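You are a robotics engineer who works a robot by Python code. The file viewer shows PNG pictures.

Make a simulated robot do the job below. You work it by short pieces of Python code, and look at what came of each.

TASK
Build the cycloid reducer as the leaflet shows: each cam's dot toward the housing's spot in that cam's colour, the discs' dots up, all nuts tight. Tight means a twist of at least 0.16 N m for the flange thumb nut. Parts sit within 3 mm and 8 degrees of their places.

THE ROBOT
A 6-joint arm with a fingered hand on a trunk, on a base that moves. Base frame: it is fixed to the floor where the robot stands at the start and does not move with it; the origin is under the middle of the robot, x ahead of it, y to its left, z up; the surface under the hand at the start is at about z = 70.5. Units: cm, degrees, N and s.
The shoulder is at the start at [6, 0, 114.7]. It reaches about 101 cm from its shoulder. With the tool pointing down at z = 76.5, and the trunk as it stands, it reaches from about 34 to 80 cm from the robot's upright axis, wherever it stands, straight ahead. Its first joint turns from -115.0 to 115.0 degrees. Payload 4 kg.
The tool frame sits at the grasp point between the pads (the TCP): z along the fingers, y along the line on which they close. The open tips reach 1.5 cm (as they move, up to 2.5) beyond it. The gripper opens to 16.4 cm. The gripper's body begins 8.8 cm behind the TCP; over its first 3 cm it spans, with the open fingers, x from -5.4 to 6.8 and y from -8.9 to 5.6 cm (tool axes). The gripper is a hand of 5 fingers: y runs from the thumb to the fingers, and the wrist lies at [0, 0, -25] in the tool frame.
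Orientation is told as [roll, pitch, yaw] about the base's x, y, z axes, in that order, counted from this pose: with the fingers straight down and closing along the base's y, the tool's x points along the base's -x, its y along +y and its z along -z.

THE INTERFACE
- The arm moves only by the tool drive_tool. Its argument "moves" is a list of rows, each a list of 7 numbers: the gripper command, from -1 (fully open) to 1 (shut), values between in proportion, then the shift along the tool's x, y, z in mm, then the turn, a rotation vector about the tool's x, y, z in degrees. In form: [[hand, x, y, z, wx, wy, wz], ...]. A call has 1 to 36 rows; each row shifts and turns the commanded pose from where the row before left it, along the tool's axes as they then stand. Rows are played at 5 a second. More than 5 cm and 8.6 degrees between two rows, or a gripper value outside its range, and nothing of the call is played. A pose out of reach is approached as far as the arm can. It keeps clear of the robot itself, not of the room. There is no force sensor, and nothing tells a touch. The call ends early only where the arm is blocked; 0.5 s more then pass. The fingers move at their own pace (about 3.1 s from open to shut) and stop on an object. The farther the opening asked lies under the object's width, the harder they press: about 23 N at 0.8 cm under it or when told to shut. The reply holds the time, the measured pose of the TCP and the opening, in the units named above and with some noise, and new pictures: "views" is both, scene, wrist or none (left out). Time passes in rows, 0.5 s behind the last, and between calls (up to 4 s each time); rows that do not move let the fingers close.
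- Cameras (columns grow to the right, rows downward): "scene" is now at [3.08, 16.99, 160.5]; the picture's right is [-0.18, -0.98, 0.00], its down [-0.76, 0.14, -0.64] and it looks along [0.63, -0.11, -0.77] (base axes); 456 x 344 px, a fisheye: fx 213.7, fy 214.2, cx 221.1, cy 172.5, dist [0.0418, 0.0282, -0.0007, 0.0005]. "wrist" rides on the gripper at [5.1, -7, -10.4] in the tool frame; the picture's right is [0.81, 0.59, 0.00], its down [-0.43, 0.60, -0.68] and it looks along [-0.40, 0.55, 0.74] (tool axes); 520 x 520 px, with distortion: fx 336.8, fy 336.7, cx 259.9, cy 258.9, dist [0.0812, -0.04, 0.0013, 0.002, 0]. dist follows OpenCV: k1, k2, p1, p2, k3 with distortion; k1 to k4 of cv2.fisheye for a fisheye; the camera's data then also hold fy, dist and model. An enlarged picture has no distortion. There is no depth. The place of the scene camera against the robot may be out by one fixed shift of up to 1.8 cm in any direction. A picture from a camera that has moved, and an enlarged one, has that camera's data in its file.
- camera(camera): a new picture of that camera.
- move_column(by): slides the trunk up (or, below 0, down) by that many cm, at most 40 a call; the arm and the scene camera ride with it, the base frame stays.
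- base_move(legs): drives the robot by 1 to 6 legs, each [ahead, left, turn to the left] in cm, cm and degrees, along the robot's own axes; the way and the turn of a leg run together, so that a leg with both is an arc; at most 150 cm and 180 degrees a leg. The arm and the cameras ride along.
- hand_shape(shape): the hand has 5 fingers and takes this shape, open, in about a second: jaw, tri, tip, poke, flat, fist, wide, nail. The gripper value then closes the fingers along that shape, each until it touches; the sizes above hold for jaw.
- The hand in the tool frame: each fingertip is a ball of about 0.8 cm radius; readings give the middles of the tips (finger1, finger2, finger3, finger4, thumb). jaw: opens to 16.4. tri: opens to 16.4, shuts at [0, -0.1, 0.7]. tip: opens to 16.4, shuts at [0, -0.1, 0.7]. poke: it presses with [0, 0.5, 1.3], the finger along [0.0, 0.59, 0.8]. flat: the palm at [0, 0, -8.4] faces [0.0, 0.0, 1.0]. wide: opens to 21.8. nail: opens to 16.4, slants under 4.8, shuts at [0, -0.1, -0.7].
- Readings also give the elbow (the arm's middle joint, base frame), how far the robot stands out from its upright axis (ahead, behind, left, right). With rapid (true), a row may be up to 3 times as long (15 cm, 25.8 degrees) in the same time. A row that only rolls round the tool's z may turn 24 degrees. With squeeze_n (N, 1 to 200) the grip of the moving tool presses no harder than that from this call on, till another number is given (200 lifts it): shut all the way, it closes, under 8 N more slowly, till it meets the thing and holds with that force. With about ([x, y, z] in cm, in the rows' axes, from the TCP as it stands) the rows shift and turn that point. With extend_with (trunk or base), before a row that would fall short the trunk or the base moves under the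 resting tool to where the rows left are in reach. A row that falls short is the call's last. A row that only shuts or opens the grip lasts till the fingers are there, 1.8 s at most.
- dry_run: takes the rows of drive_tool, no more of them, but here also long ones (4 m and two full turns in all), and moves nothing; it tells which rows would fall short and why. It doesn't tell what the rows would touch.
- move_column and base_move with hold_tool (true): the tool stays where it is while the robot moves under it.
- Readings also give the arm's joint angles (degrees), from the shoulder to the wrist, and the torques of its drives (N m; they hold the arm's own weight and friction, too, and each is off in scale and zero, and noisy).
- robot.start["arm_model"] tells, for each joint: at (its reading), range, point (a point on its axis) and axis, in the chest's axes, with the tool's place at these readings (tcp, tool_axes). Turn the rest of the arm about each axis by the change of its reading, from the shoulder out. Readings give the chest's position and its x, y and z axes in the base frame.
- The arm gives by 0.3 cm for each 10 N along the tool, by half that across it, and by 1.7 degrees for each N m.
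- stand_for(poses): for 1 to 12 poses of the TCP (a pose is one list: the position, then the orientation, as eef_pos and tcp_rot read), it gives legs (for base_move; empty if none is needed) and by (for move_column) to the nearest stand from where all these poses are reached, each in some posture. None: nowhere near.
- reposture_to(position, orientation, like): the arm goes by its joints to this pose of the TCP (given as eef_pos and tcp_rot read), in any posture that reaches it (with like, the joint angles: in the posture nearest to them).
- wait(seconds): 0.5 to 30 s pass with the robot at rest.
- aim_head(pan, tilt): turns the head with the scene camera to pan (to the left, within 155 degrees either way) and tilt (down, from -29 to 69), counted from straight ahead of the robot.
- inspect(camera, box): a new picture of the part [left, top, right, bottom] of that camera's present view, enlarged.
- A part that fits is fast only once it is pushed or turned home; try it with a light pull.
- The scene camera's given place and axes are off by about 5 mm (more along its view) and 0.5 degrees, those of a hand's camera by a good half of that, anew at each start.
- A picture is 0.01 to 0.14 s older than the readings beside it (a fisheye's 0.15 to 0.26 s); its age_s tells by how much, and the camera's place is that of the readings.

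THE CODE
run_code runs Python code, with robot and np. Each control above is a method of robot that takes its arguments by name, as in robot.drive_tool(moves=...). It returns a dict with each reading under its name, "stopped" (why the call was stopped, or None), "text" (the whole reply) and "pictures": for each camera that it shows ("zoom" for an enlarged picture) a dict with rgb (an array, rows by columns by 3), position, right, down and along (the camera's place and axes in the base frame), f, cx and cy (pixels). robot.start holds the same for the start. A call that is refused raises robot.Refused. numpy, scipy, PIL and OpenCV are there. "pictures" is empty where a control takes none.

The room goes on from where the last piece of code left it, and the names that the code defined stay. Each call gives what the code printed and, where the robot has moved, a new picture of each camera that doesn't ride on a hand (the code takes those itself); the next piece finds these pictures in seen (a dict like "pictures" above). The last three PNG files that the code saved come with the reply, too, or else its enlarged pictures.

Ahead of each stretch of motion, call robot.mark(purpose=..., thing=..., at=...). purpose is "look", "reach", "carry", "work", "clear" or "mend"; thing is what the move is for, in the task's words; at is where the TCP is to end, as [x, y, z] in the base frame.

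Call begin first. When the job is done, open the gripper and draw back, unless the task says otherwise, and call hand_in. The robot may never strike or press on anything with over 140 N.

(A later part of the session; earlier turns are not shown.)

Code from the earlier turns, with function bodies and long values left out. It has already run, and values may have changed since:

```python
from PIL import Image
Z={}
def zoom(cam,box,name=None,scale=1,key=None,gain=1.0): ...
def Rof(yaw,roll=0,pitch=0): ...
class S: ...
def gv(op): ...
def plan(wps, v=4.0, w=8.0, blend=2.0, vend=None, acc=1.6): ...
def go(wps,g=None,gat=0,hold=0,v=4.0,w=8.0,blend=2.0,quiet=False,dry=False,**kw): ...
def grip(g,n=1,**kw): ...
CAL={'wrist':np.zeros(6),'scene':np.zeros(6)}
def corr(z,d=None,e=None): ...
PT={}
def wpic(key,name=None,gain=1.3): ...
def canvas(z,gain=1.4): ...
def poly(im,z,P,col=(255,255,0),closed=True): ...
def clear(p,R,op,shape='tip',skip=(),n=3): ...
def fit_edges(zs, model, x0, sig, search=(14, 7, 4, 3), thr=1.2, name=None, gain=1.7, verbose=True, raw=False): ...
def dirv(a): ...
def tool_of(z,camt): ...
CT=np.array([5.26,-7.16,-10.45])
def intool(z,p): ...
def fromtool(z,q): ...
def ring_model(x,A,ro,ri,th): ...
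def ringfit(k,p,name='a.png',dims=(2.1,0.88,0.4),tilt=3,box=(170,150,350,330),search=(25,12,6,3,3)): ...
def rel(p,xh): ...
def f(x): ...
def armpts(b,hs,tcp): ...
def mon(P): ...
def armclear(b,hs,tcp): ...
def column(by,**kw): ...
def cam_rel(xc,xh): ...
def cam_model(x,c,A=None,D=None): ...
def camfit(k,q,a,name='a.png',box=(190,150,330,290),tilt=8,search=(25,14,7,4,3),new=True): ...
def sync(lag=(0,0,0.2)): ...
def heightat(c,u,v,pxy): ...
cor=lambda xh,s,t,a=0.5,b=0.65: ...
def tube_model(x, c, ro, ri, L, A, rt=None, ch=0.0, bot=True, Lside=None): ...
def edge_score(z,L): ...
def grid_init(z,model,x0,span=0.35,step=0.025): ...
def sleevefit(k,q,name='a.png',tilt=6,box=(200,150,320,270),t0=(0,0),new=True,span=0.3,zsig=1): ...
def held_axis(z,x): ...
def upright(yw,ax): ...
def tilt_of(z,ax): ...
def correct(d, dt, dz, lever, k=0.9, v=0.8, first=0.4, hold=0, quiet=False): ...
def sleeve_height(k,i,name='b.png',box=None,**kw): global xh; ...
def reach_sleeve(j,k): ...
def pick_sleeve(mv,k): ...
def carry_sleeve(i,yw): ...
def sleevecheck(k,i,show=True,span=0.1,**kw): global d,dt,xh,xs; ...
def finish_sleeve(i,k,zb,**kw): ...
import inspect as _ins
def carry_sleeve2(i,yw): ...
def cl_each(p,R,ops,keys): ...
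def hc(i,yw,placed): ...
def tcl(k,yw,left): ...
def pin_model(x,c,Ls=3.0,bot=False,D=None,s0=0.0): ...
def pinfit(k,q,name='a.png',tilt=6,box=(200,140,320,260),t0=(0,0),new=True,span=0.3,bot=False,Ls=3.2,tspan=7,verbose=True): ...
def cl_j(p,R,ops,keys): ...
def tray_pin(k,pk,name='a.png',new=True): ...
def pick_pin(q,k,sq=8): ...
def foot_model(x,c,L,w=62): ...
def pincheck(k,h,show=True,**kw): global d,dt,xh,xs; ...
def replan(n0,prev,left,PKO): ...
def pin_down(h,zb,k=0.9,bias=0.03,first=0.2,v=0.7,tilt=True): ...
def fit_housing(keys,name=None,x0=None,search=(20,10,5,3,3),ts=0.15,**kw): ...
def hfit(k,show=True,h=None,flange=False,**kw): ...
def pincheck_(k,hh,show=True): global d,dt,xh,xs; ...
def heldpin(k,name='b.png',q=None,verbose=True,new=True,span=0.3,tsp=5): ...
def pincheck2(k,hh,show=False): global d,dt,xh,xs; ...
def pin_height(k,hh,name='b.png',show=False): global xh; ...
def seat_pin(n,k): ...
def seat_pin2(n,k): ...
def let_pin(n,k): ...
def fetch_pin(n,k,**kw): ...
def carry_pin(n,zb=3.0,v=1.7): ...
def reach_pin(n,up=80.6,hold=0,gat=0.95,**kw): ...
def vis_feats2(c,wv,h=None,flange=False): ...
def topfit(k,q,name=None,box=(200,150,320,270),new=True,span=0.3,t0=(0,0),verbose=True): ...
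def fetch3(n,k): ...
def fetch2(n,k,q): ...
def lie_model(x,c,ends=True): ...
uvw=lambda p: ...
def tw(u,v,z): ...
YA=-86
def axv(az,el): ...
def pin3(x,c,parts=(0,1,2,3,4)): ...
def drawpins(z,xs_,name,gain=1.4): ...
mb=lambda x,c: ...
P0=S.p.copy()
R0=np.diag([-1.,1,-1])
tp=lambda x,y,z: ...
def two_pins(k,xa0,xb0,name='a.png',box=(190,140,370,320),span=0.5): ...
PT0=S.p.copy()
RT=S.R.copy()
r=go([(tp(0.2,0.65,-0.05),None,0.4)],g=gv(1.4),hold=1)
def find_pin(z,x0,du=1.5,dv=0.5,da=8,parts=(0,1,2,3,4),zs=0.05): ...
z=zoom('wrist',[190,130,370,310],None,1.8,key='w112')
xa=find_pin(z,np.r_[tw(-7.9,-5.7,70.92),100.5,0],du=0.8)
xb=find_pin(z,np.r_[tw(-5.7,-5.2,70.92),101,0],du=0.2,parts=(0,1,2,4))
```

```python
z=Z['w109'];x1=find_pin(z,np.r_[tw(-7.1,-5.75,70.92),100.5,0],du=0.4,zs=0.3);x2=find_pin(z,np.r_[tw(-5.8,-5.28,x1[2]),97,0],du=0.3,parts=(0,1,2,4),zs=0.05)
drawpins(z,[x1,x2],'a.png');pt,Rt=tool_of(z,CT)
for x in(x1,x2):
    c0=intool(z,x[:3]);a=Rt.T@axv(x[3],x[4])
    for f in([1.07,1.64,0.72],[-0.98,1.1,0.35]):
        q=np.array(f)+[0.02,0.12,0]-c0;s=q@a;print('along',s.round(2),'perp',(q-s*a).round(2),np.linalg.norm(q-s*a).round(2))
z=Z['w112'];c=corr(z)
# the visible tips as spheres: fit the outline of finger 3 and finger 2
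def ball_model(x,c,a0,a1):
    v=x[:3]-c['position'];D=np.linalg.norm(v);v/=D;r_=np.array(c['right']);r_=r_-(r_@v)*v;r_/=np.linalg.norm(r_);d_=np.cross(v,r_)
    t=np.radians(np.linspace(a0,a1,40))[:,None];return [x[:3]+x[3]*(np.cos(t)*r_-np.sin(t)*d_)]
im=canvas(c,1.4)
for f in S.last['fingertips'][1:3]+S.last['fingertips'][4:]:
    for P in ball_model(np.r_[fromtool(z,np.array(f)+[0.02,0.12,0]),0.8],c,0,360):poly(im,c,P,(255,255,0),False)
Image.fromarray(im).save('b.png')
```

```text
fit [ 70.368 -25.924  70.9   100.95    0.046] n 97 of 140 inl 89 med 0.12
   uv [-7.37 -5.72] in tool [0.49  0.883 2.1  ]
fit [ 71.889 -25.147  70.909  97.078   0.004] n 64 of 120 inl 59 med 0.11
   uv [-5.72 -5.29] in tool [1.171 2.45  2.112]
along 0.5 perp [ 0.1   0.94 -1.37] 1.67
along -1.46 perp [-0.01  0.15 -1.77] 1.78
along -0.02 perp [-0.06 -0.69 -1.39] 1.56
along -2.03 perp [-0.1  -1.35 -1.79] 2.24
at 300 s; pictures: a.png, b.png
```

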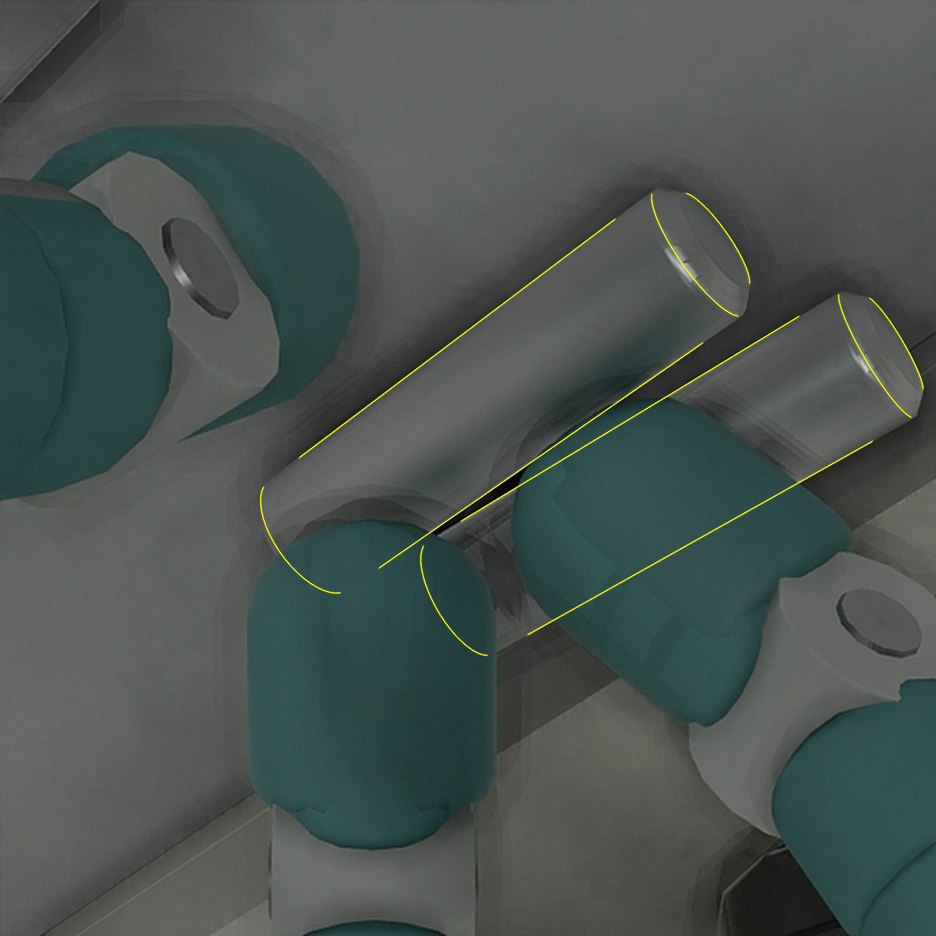

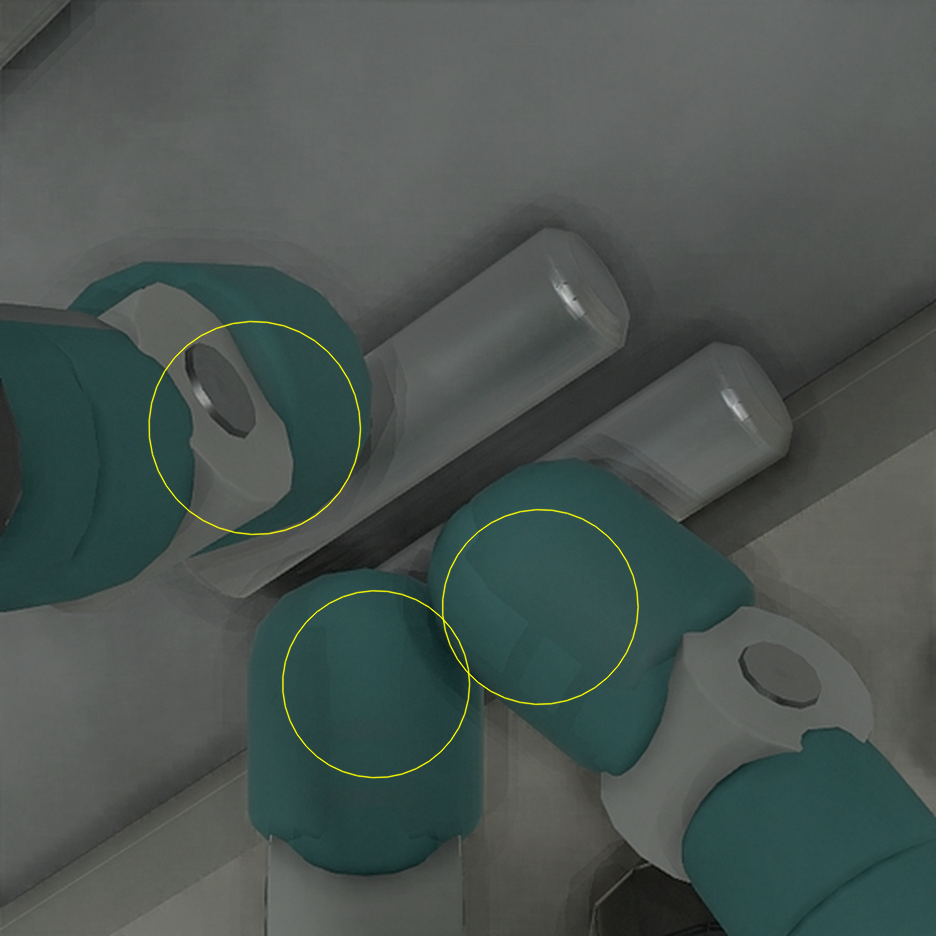

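```python
robot.mark(purpose='mend',thing='dropped ring pin',at=tw(-10.5,-5.8,73.2).tolist())
PT0=S.p.copy();RT=S.R.copy()
r=go([(tp(-0.1,-0.45,0.36),Rof(-81.5),0.4),(tp(-0.25,-2.7,0.38),None,0.5)],blend=0.1);print(r['fingertips'])
z=zoom('wrist',[210,150,390,330],None,1.8,key='w113')
xa=find_pin(z,np.r_[tw(-8.6,-5.8,70.92),100.5,0],du=1.0,parts=(0,1,2,4))
drawpins(z,[xa,xb],'a.png')
```

```text
t 301.9 pos [67.08, -26.42, 73.16] rot [-0.1, 0.0, -81.7] open 1.38 err [-0.02 -0.33  0.14] [-0.   0.1 -0.2] stopped None
   j [14.3, 54.8, 0.0, 96.0, 0.2, 29.1, -22.3] tq [-1.01, -23.62, 0.24, -6.73, -0.03, -0.04, -0.15]
[[11.11, -3.67, -0.91], [0.95, 1.22, 0.7], [-0.93, 1.16, 0.67], [-11.34, -3.69, -1.13], [0.03, -1.54, 0.63]]
fit [ 68.82  -25.907  70.918 100.132  -0.006] n 64 of 120 inl 54 med 0.3
   uv [-8.88 -5.38] in tool [0.282 1.807 2.31 ]
at 302 s; pictures: scene, a.png
```

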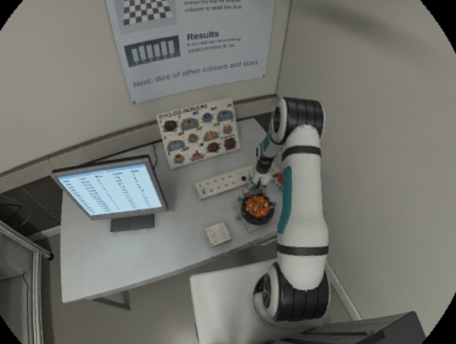

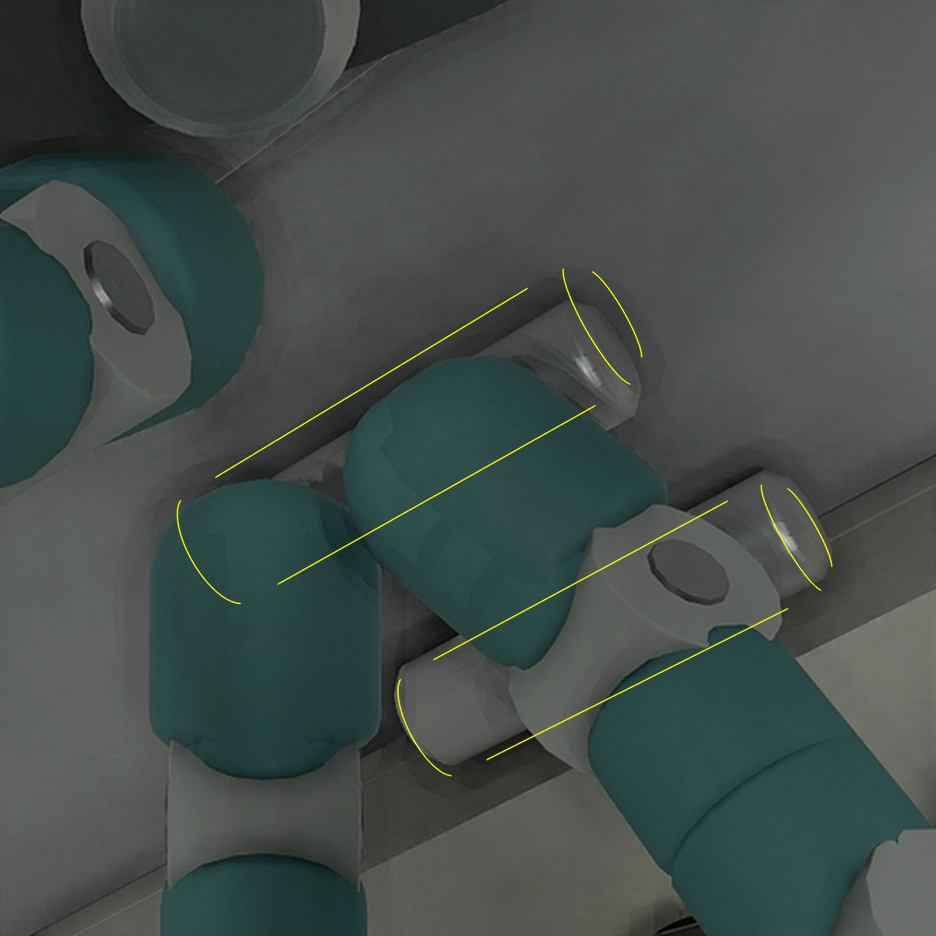

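```python
z=Z['w113'];c=corr(z)
x0=np.r_[tw(-8.52,-5.65,70.91),100.5,0];m=lambda x,c:pin3(x,c,(0,1,2,4))
x=grid_init(z,lambda x,c:pin3(x,c,(2,4)),x0,0.25,0.02);xa=fit_edges(z,m,x,[1,1,0.02,1,0.1],search=(5,4,3),thr=0.6);print(uvw(xa[:3]),intool(z,xa[:3]))
xb=fit_edges(z,pin3,xb,[1,1,0.02,1,0.1],search=(8,4,3),thr=0.6);print(uvw(xb[:3]),intool(z,xb[:3]))
drawpins(z,[xa,xb],'a.png')
zoom('scene',[236,170,276,210],'b.png',2,gain=1.3,key='s113')
zoom('wrist',[110,130,290,310],'c.png',1.8,gain=1.5,key='w113t')
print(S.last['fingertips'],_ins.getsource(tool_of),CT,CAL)
```

```text
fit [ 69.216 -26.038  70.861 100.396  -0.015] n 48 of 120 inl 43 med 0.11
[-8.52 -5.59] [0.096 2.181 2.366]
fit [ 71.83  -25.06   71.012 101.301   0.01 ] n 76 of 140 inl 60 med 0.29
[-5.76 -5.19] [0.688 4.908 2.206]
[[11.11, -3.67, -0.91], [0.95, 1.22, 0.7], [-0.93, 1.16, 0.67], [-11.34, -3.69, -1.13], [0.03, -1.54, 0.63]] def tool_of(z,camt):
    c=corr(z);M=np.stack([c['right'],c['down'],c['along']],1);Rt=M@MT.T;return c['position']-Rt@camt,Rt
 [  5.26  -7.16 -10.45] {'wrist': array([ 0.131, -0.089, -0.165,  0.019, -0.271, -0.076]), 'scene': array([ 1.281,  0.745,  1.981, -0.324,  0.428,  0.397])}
at 302 s; pictures: a.png, b.png, c.png
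```

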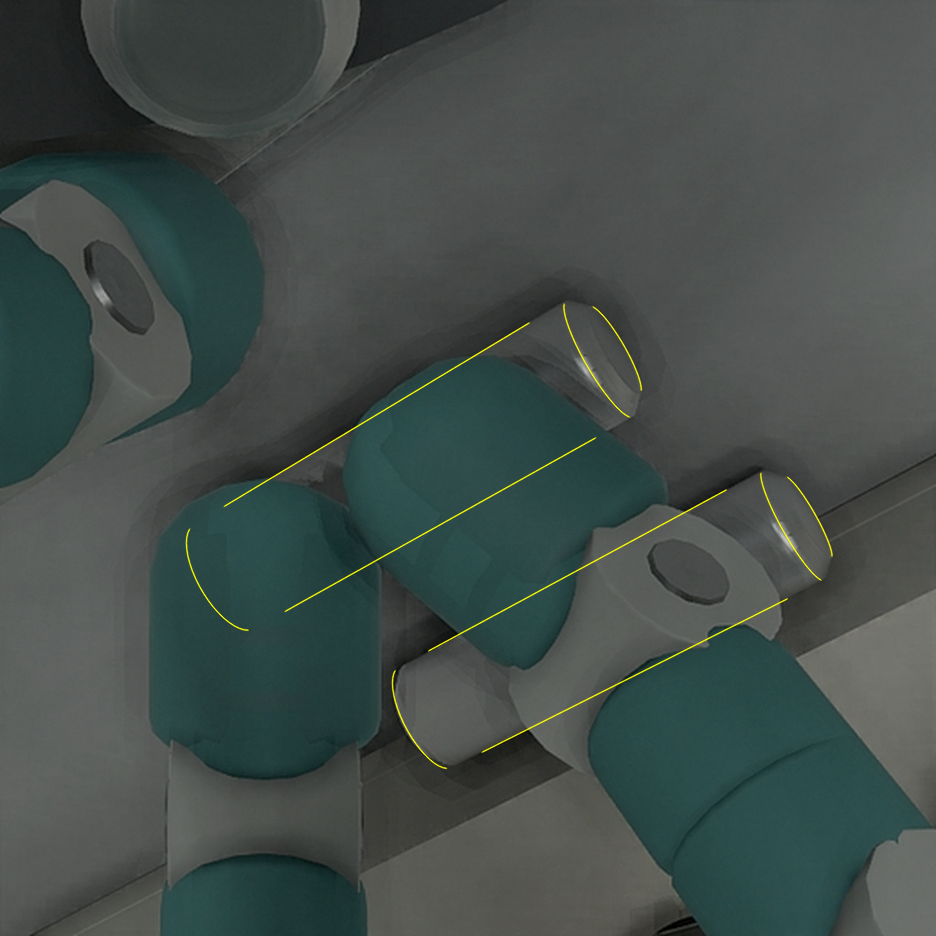

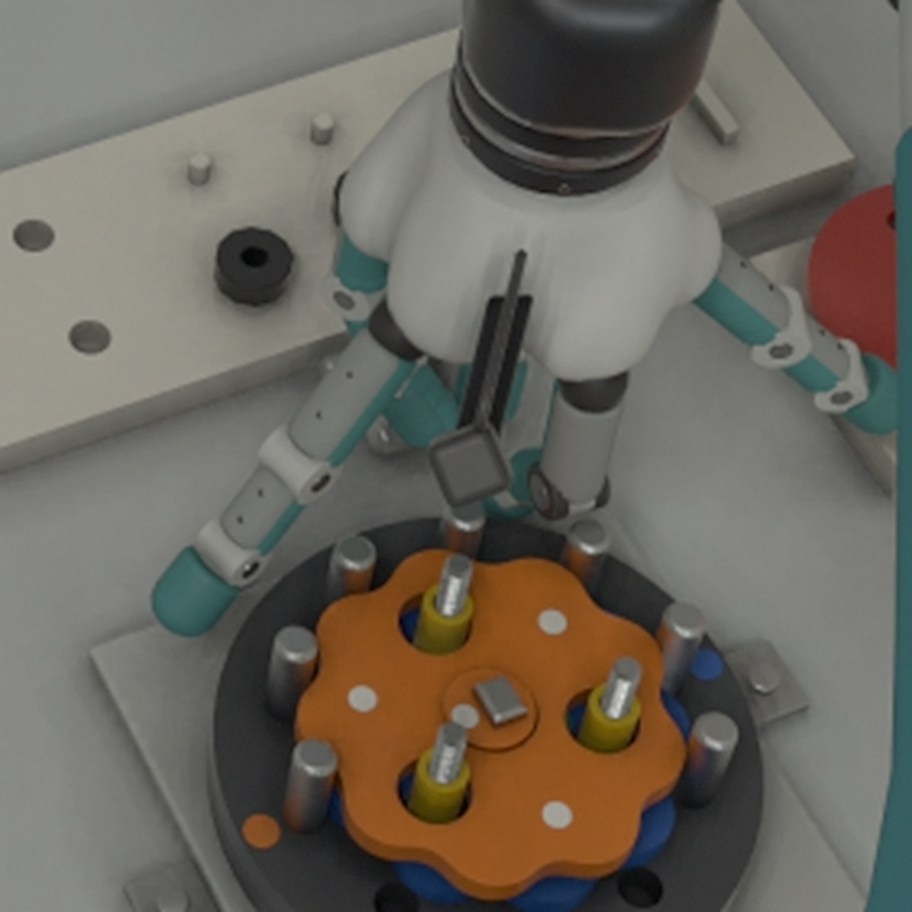

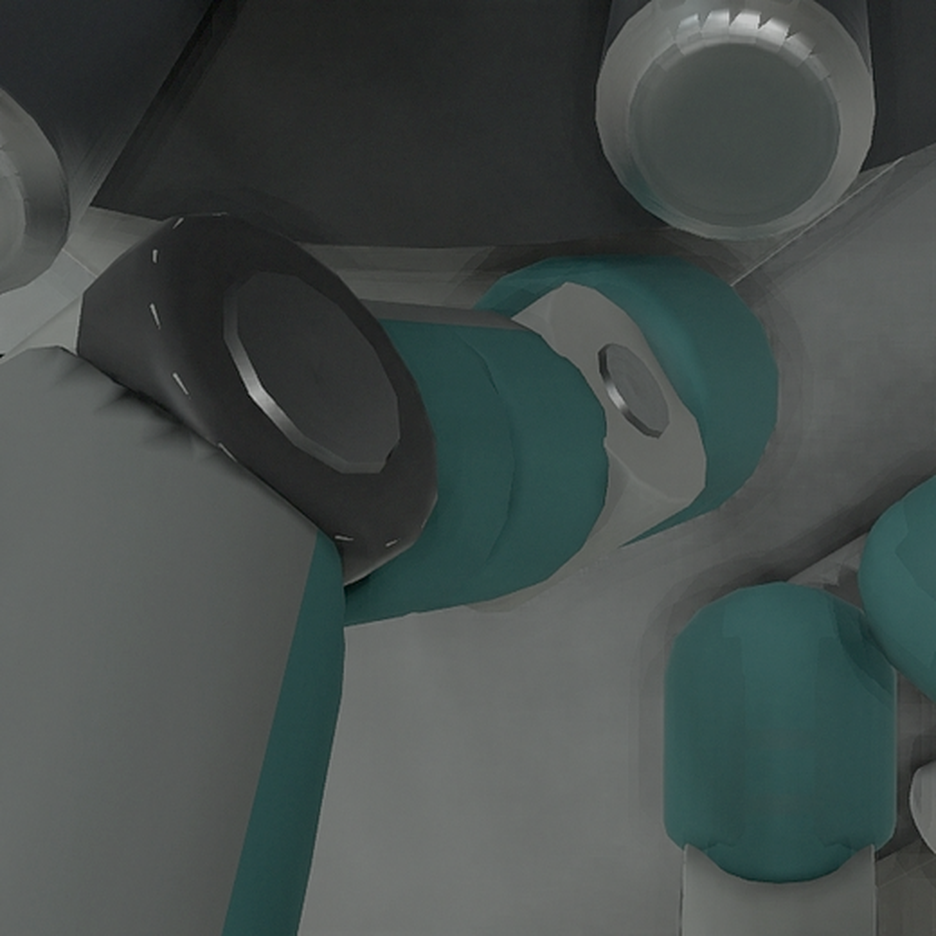

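```python
PT0=S.p.copy();RT=S.R.copy()
r=go([(tp(0,0.1,-0.38),None,0.4),(tp(0,1.45,-0.38),None,0.7),(tp(0,1.4,0.0),None,0.3),(tp(0,0.15,0.0),None,0.35)],blend=0.1,hold=0,quiet=True)
r=go([(tp(0,0.15,-0.4),None,0.4),(tp(0,1.65,-0.4),None,0.7)],g=gv(2.0),gat=1.0,blend=0.1,hold=1);print(r['fingertips'])
z=zoom('wrist',[190,130,370,310],None,1.8,key='w114')
xa=find_pin(z,np.r_[tw(-9.05,-5.6,70.9),100.5,0],du=0.6)
xb=fit_edges(z,lambda x,c:pin3(x,c,(0,1,2,4)),np.r_[tw(-5.6,-5.25,xa[2]),101.3,0],[1,1,0.01,1,0.1],search=(12,8,4,3),thr=0.6);print(uvw(xb[:3]),intool(z,xb[:3]))
drawpins(z,[xa,xb],'a.png')
```

```text
t 305.0 pos [68.92, -26.27, 73.67] rot [-0.1, 0.0, -81.7] open 1.99 err [ 0.19 -0.42  0.25] [-0.   0.1 -0.2] stopped None
   j [13.6, 56.0, 0.0, 92.1, 0.1, 31.8, -21.6] tq [-1.35, -23.14, 0.14, -6.72, 0.05, 0.08, -0.14]
[[11.11, -3.67, -0.91], [0.95, 1.53, 0.71], [-1.11, 1.29, 0.72], [-11.34, -3.69, -1.13], [-0.07, -1.8, 0.61]]
fit [ 69.118 -26.026  70.817 100.684   0.019] n 105 of 140 inl 96 med 0.08
   uv [-8.62 -5.56] in tool [0.233 0.001 2.818]
fit [ 72.128 -24.997  70.817 101.715   0.015] n 56 of 120 inl 52 med 0.11
[-5.46 -5.19] [0.814 3.13  2.804]
at 305 s; pictures: scene, a.png
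```

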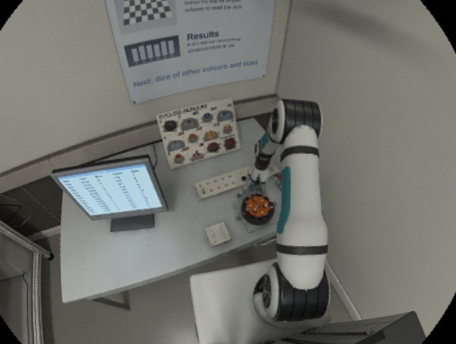

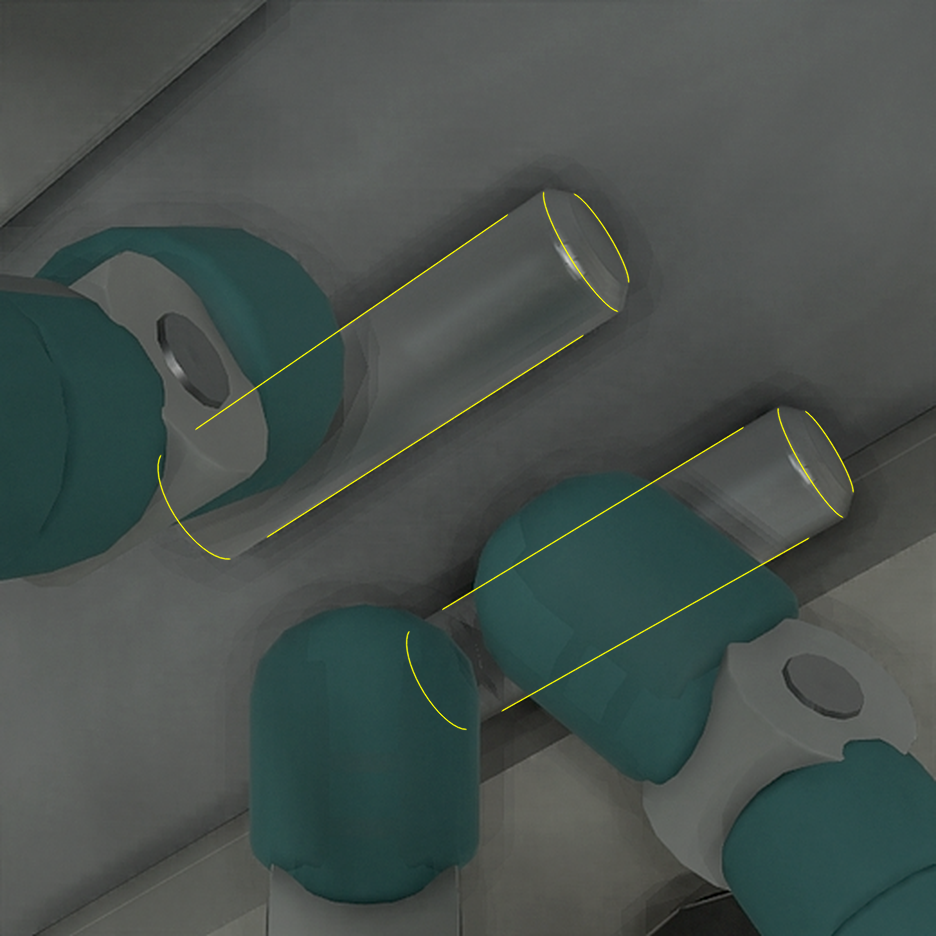

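```python
PT0=S.p.copy();RT=S.R.copy()
robot.mark(purpose='mend',thing='dropped ring pin',at=tw(-8.8,-5.7,72.0).tolist())
r=go([(tp(0.1,-0.18,0.8),None,0.5),(tp(0.1,-0.28,1.55),None,0.3)],blend=0.1);print(r['fingertips'])
def see_pin(k,x0,name='a.png',box=(180,150,350,320),span=0.4,sig=(1,1,1,5,5),parts=(0,1,2,3,4),el=0):
    z=zoom('wrist',box,None,1.8,key=k);m=lambda x,c:pin3(x,c,parts);best=(-1,None);c=corr(z)
    for de in (np.arange(-el,el+.1,3) if el else [0]):
        y=np.array(x0,float);y[4]+=de;y=grid_init(z,m,y,span,0.05);s=edge_score(z,m(y,c))
        if s>best[0]:best=(s,y)
    x=fit_edges(z,m,best[1],list(sig),search=(8,5,3,3),thr=0.6);drawpins(z,[x],name)
    pt,Rt=tool_of(z,CT);print('   uv',uvw(x[:3]),'in tool',intool(z,x[:3]),'axis',Rt.T@axv(x[3],x[4]));return x
xa=see_pin('w115',xa,sig=(1,1,0.05,5,0.1))
```

```text
t 306.4 pos [68.59, -26.06, 72.12] rot [-0.1, -0.2, -81.6] open 1.99 err [ 0.15 -0.27  0.25] [-0.2  0.1 -0.1] stopped None
   j [13.4, 57.6, 0.0, 92.2, -0.5, 30.1, -20.9] tq [-0.64, -23.04, 0.05, -6.2, -0.1, -0.02, -0.06]
[[11.11, -3.67, -0.91], [0.95, 1.53, 0.71], [-1.11, 1.29, 0.72], [-11.37, -3.73, -1.16], [-0.07, -1.8, 0.61]]
fit [ 68.917 -26.161  70.796  97.991   0.026] n 99 of 140 inl 97 med 0.09
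   uv [-8.84 -5.65] in tool [-0.028  0.237  1.269] axis [ 1.     0.006 -0.008]
at 306 s; pictures: scene, a.png
```

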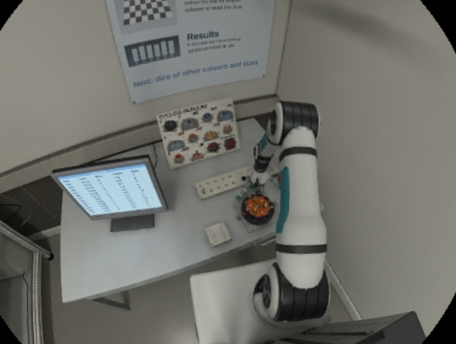

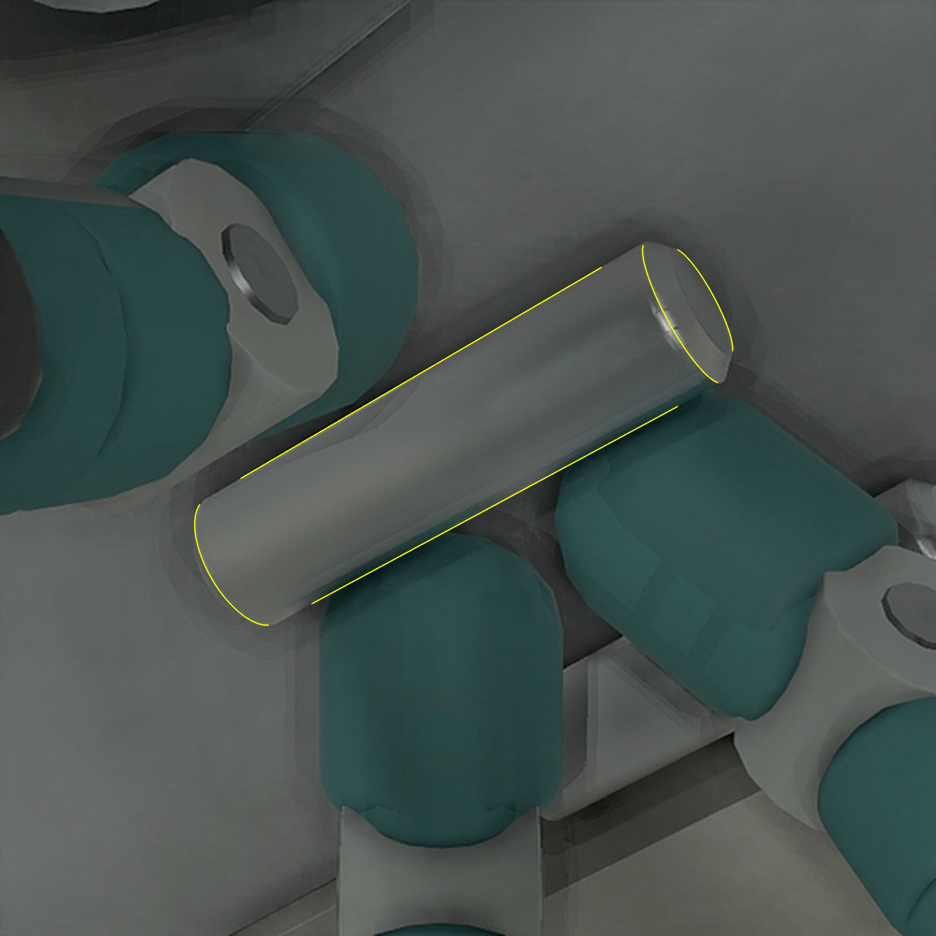

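```python
r=go([(tp(0.05,-0.24,1.72),None,0.2)]);print(r['fingertips'])
r=grip(1.0,n=4,squeeze_n=7);print(r['fingertips'])
xa=see_pin('w116',xa,name='b.png',sig=(1,1,0.2,5,2))
r=go([(S.p+[0,0,1.2],None,0.5)]);print(r['fingertips'])
x0=xa.copy();x0[2]+=1.0
xa=see_pin('w117',x0,span=0.6)
```

```text
t 307.0 pos [68.66, -26.05, 72.01] rot [-0.2, -0.3, -81.7] open 2.01 err [ 0.17 -0.22  0.31] [-0.3  0.2 -0.2] stopped None
   j [13.4, 57.8, 0.0, 92.0, -0.5, 30.1, -20.7] tq [-1.11, -21.52, 0.12, -6.46, 0.07, -0.16, -0.17]
[[11.11, -3.67, -0.91], [1.04, 1.37, 0.55], [-1.04, 1.39, 0.58], [-11.37, -3.73, -1.16], [-0.07, -1.8, 0.61]]
t 308.3 pos [68.55, -26.21, 72.04] rot [-0.3, -0.6, -81.6] open 1.18 err [ 0.06 -0.38  0.34] [-0.6  0.2 -0.1] stopped None
   j [13.3, 57.8, 0.0, 91.9, -1.0, 30.2, -20.3] tq [-1.56, -22.03, 0.21, -5.77, 0.15, -0.12, -0.16]
[[10.2, -3.24, -0.22], [0.61, 1.07, 0.59], [-0.68, 1.0, 0.57], [-10.87, -3.64, -0.73], [-0.01, -1.27, 0.57]]
fit [ 68.726 -26.269  70.903  98.283  -0.049] n 60 of 140 inl 54 med 0.09
   uv [-9.05 -5.71] in tool [-0.02  -0.054  1.205] axis [ 1.    -0.003 -0.015]
t 309.5 pos [68.72, -26.18, 73.07] rot [-0.1, 0.0, -81.6] open 1.18 err [ 0.23 -0.35  0.17] [-0.   0.1 -0.1] stopped None
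   j [13.6, 56.4, 0.0, 92.6, 0.1, 31.0, -21.6] tq [-1.38, -23.97, 0.13, -6.84, 0.09, 0.02, -0.15]
[[9.2, -2.95, 0.38], [0.61, 1.07, 0.59], [-0.68, 1.0, 0.57], [-9.48, -3.09, 0.12], [-0.01, -1.27, 0.57]]
fit [ 68.662 -26.276  72.     98.369   0.229] n 62 of 140 inl 56 med 0.1
   uv [-9.12 -5.71] in tool [-0.016 -0.07   1.194] axis [ 1.    -0.003 -0.009]
at 310 s; pictures: scene, b.png, a.png
```

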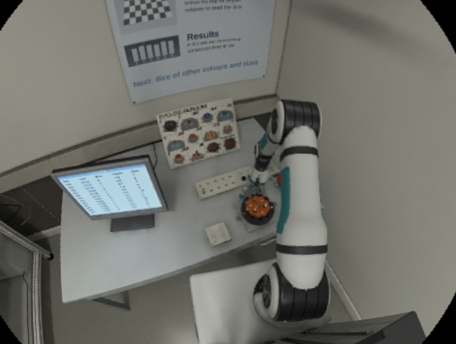

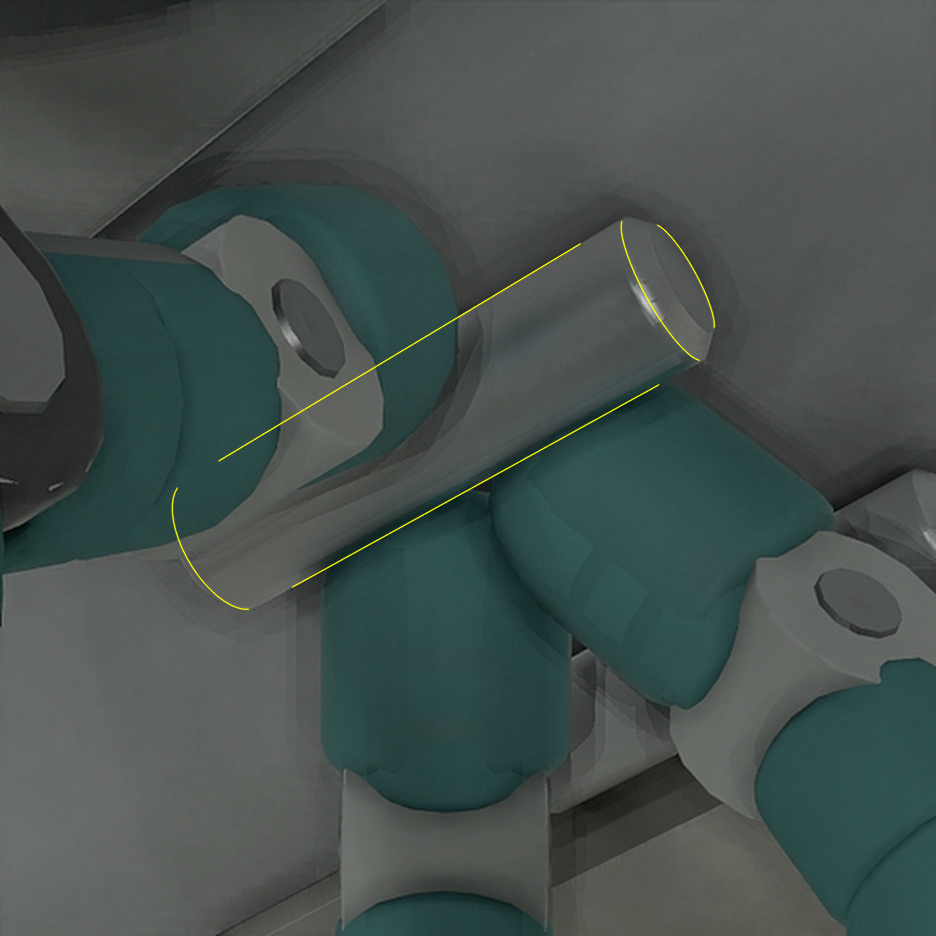

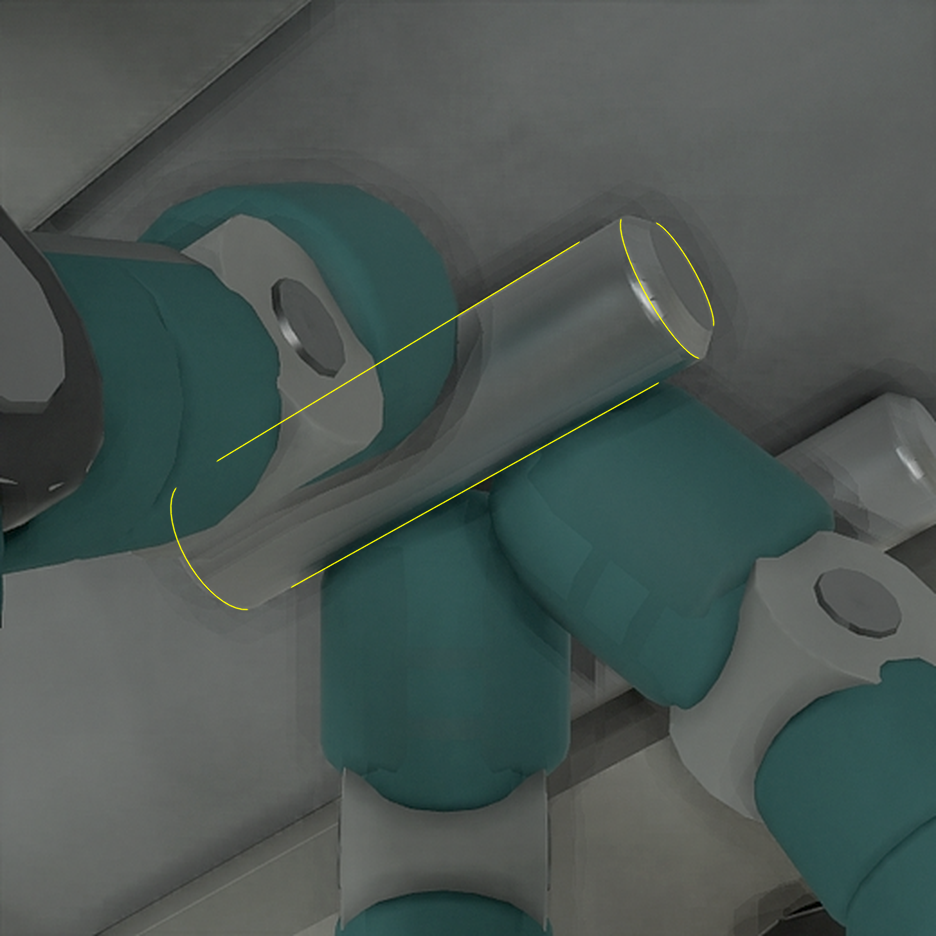

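```python
HX=np.array([-0.016,-0.07,1.194])
YP=-167.8
def to_post(post,hx,gap=0.7,e0=np.array([0.3,-0.4,0.2]),yw=YP,via=None):
    Rn=Rof(yw);tg=post+[0,0,gap+0.6]-Rn@(hx+[-2.15,0,0])-e0
    a=S.p.copy();m=a+(tg-a)*0.33;m[2]=77.0
    W=[(a+[0,0,1.5],None,0.8),(m,None,1.4),(tg+[0,0,0.5],Rn,1.4),(tg,None,0.6)]
    poses,ss=plan(W,4,7,1.0)
    print('min clear',min(clear(p+e0,R,1.1,'held',n=1)[0] for p,R in poses[2:]))
    return W
POST=PT['P11']+[0.15,-0.05,0.08]
W=to_post(POST,HX)
robot.mark(purpose='mend',thing='dropped ring pin',at=W[-1][0].tolist())
r=go(W,blend=1.0,w=7);print(r['fingertips'])
z=zoom('wrist',[160,130,360,330],'b.png',1.8,key='w118',gain=1.4)
xa=see_pin('w118p',np.r_[fromtool(z,HX),YP+180,0],span=0.3)
```

```text
min clear (1.34, 'P11', 'f3')
t 315.4 pos [72.17, 0.51, 77.99] rot [0.2, 0.3, -167.7] open 0.0 err [ 0.16 -0.1   0.36] [-0.1 -0.3  0.1] stopped None
   j [-13.1, 53.9, 0.0, 87.3, -0.3, 38.4, 91.6] tq [-1.38, -23.75, 0.13, -8.3, 0.03, 0.06, -0.08]
[[9.2, -2.95, 0.38], [0.63, 0.51, 1.07], [-0.58, 0.45, 1.04], [-8.89, -2.9, 0.47], [-0.03, -0.52, 0.69]]
fit [72.396  0.702 77.218 14.598  3.728] n 37 of 140 inl 22 med 0.75
   uv [ 0.24 19.87] in tool [ 0.354 -0.225  0.909] axis [ 0.997 -0.042 -0.063]
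at 315 s; pictures: scene, b.png, a.png
```

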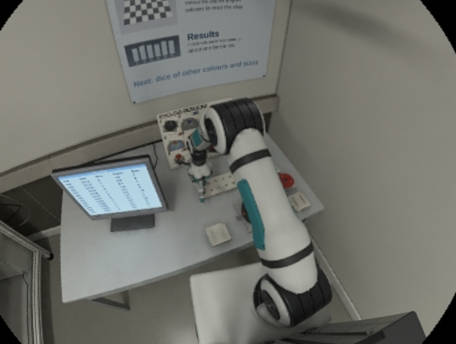

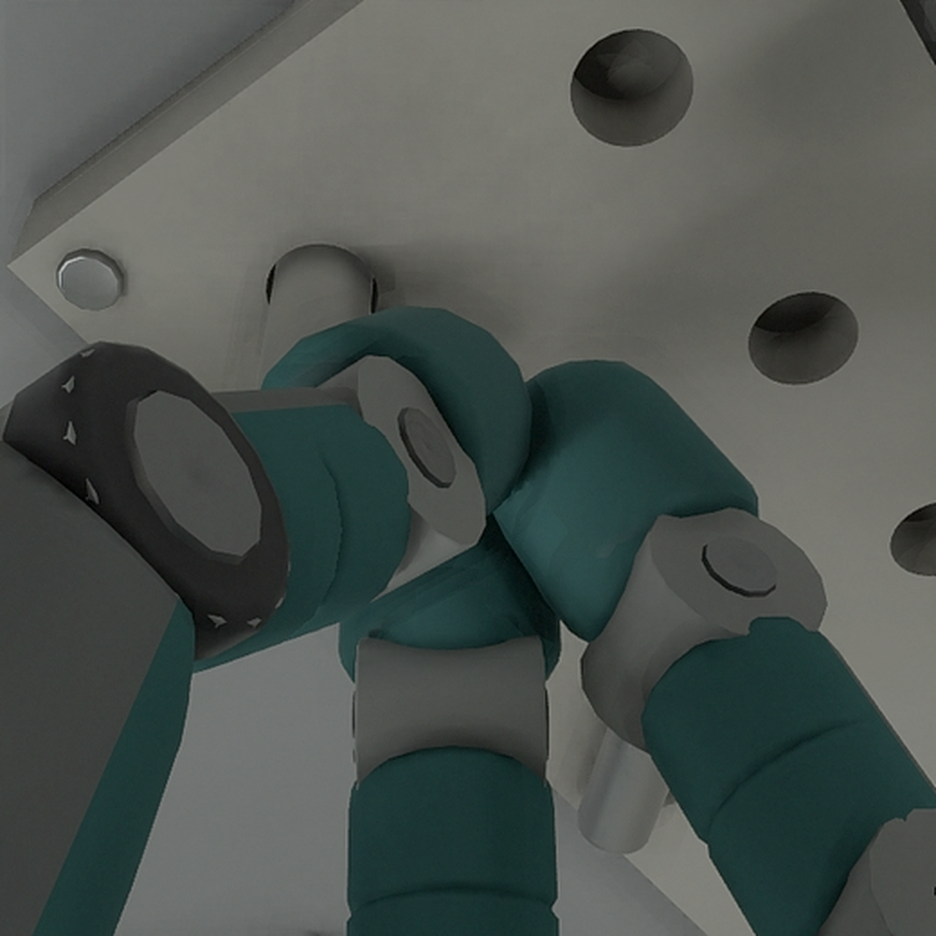

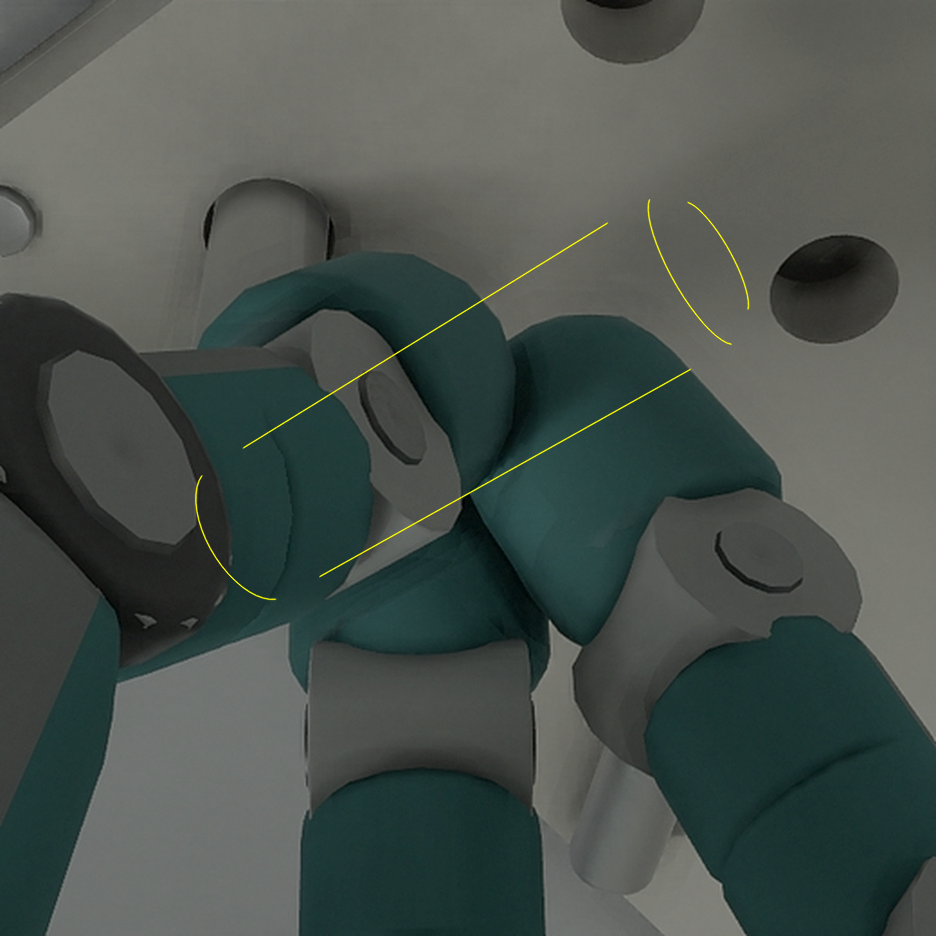

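```python
z=zoom('scene',[185,155,295,235],'a.png',2.2,key='s119',gain=1.3)
z=zoom('wrist',[240,240,360,360],'b.png',1.8,key='w119',gain=1.3)
wpic('w119f','c.png')
```

```text
at 315 s; pictures: a.png, b.png, c.png
```

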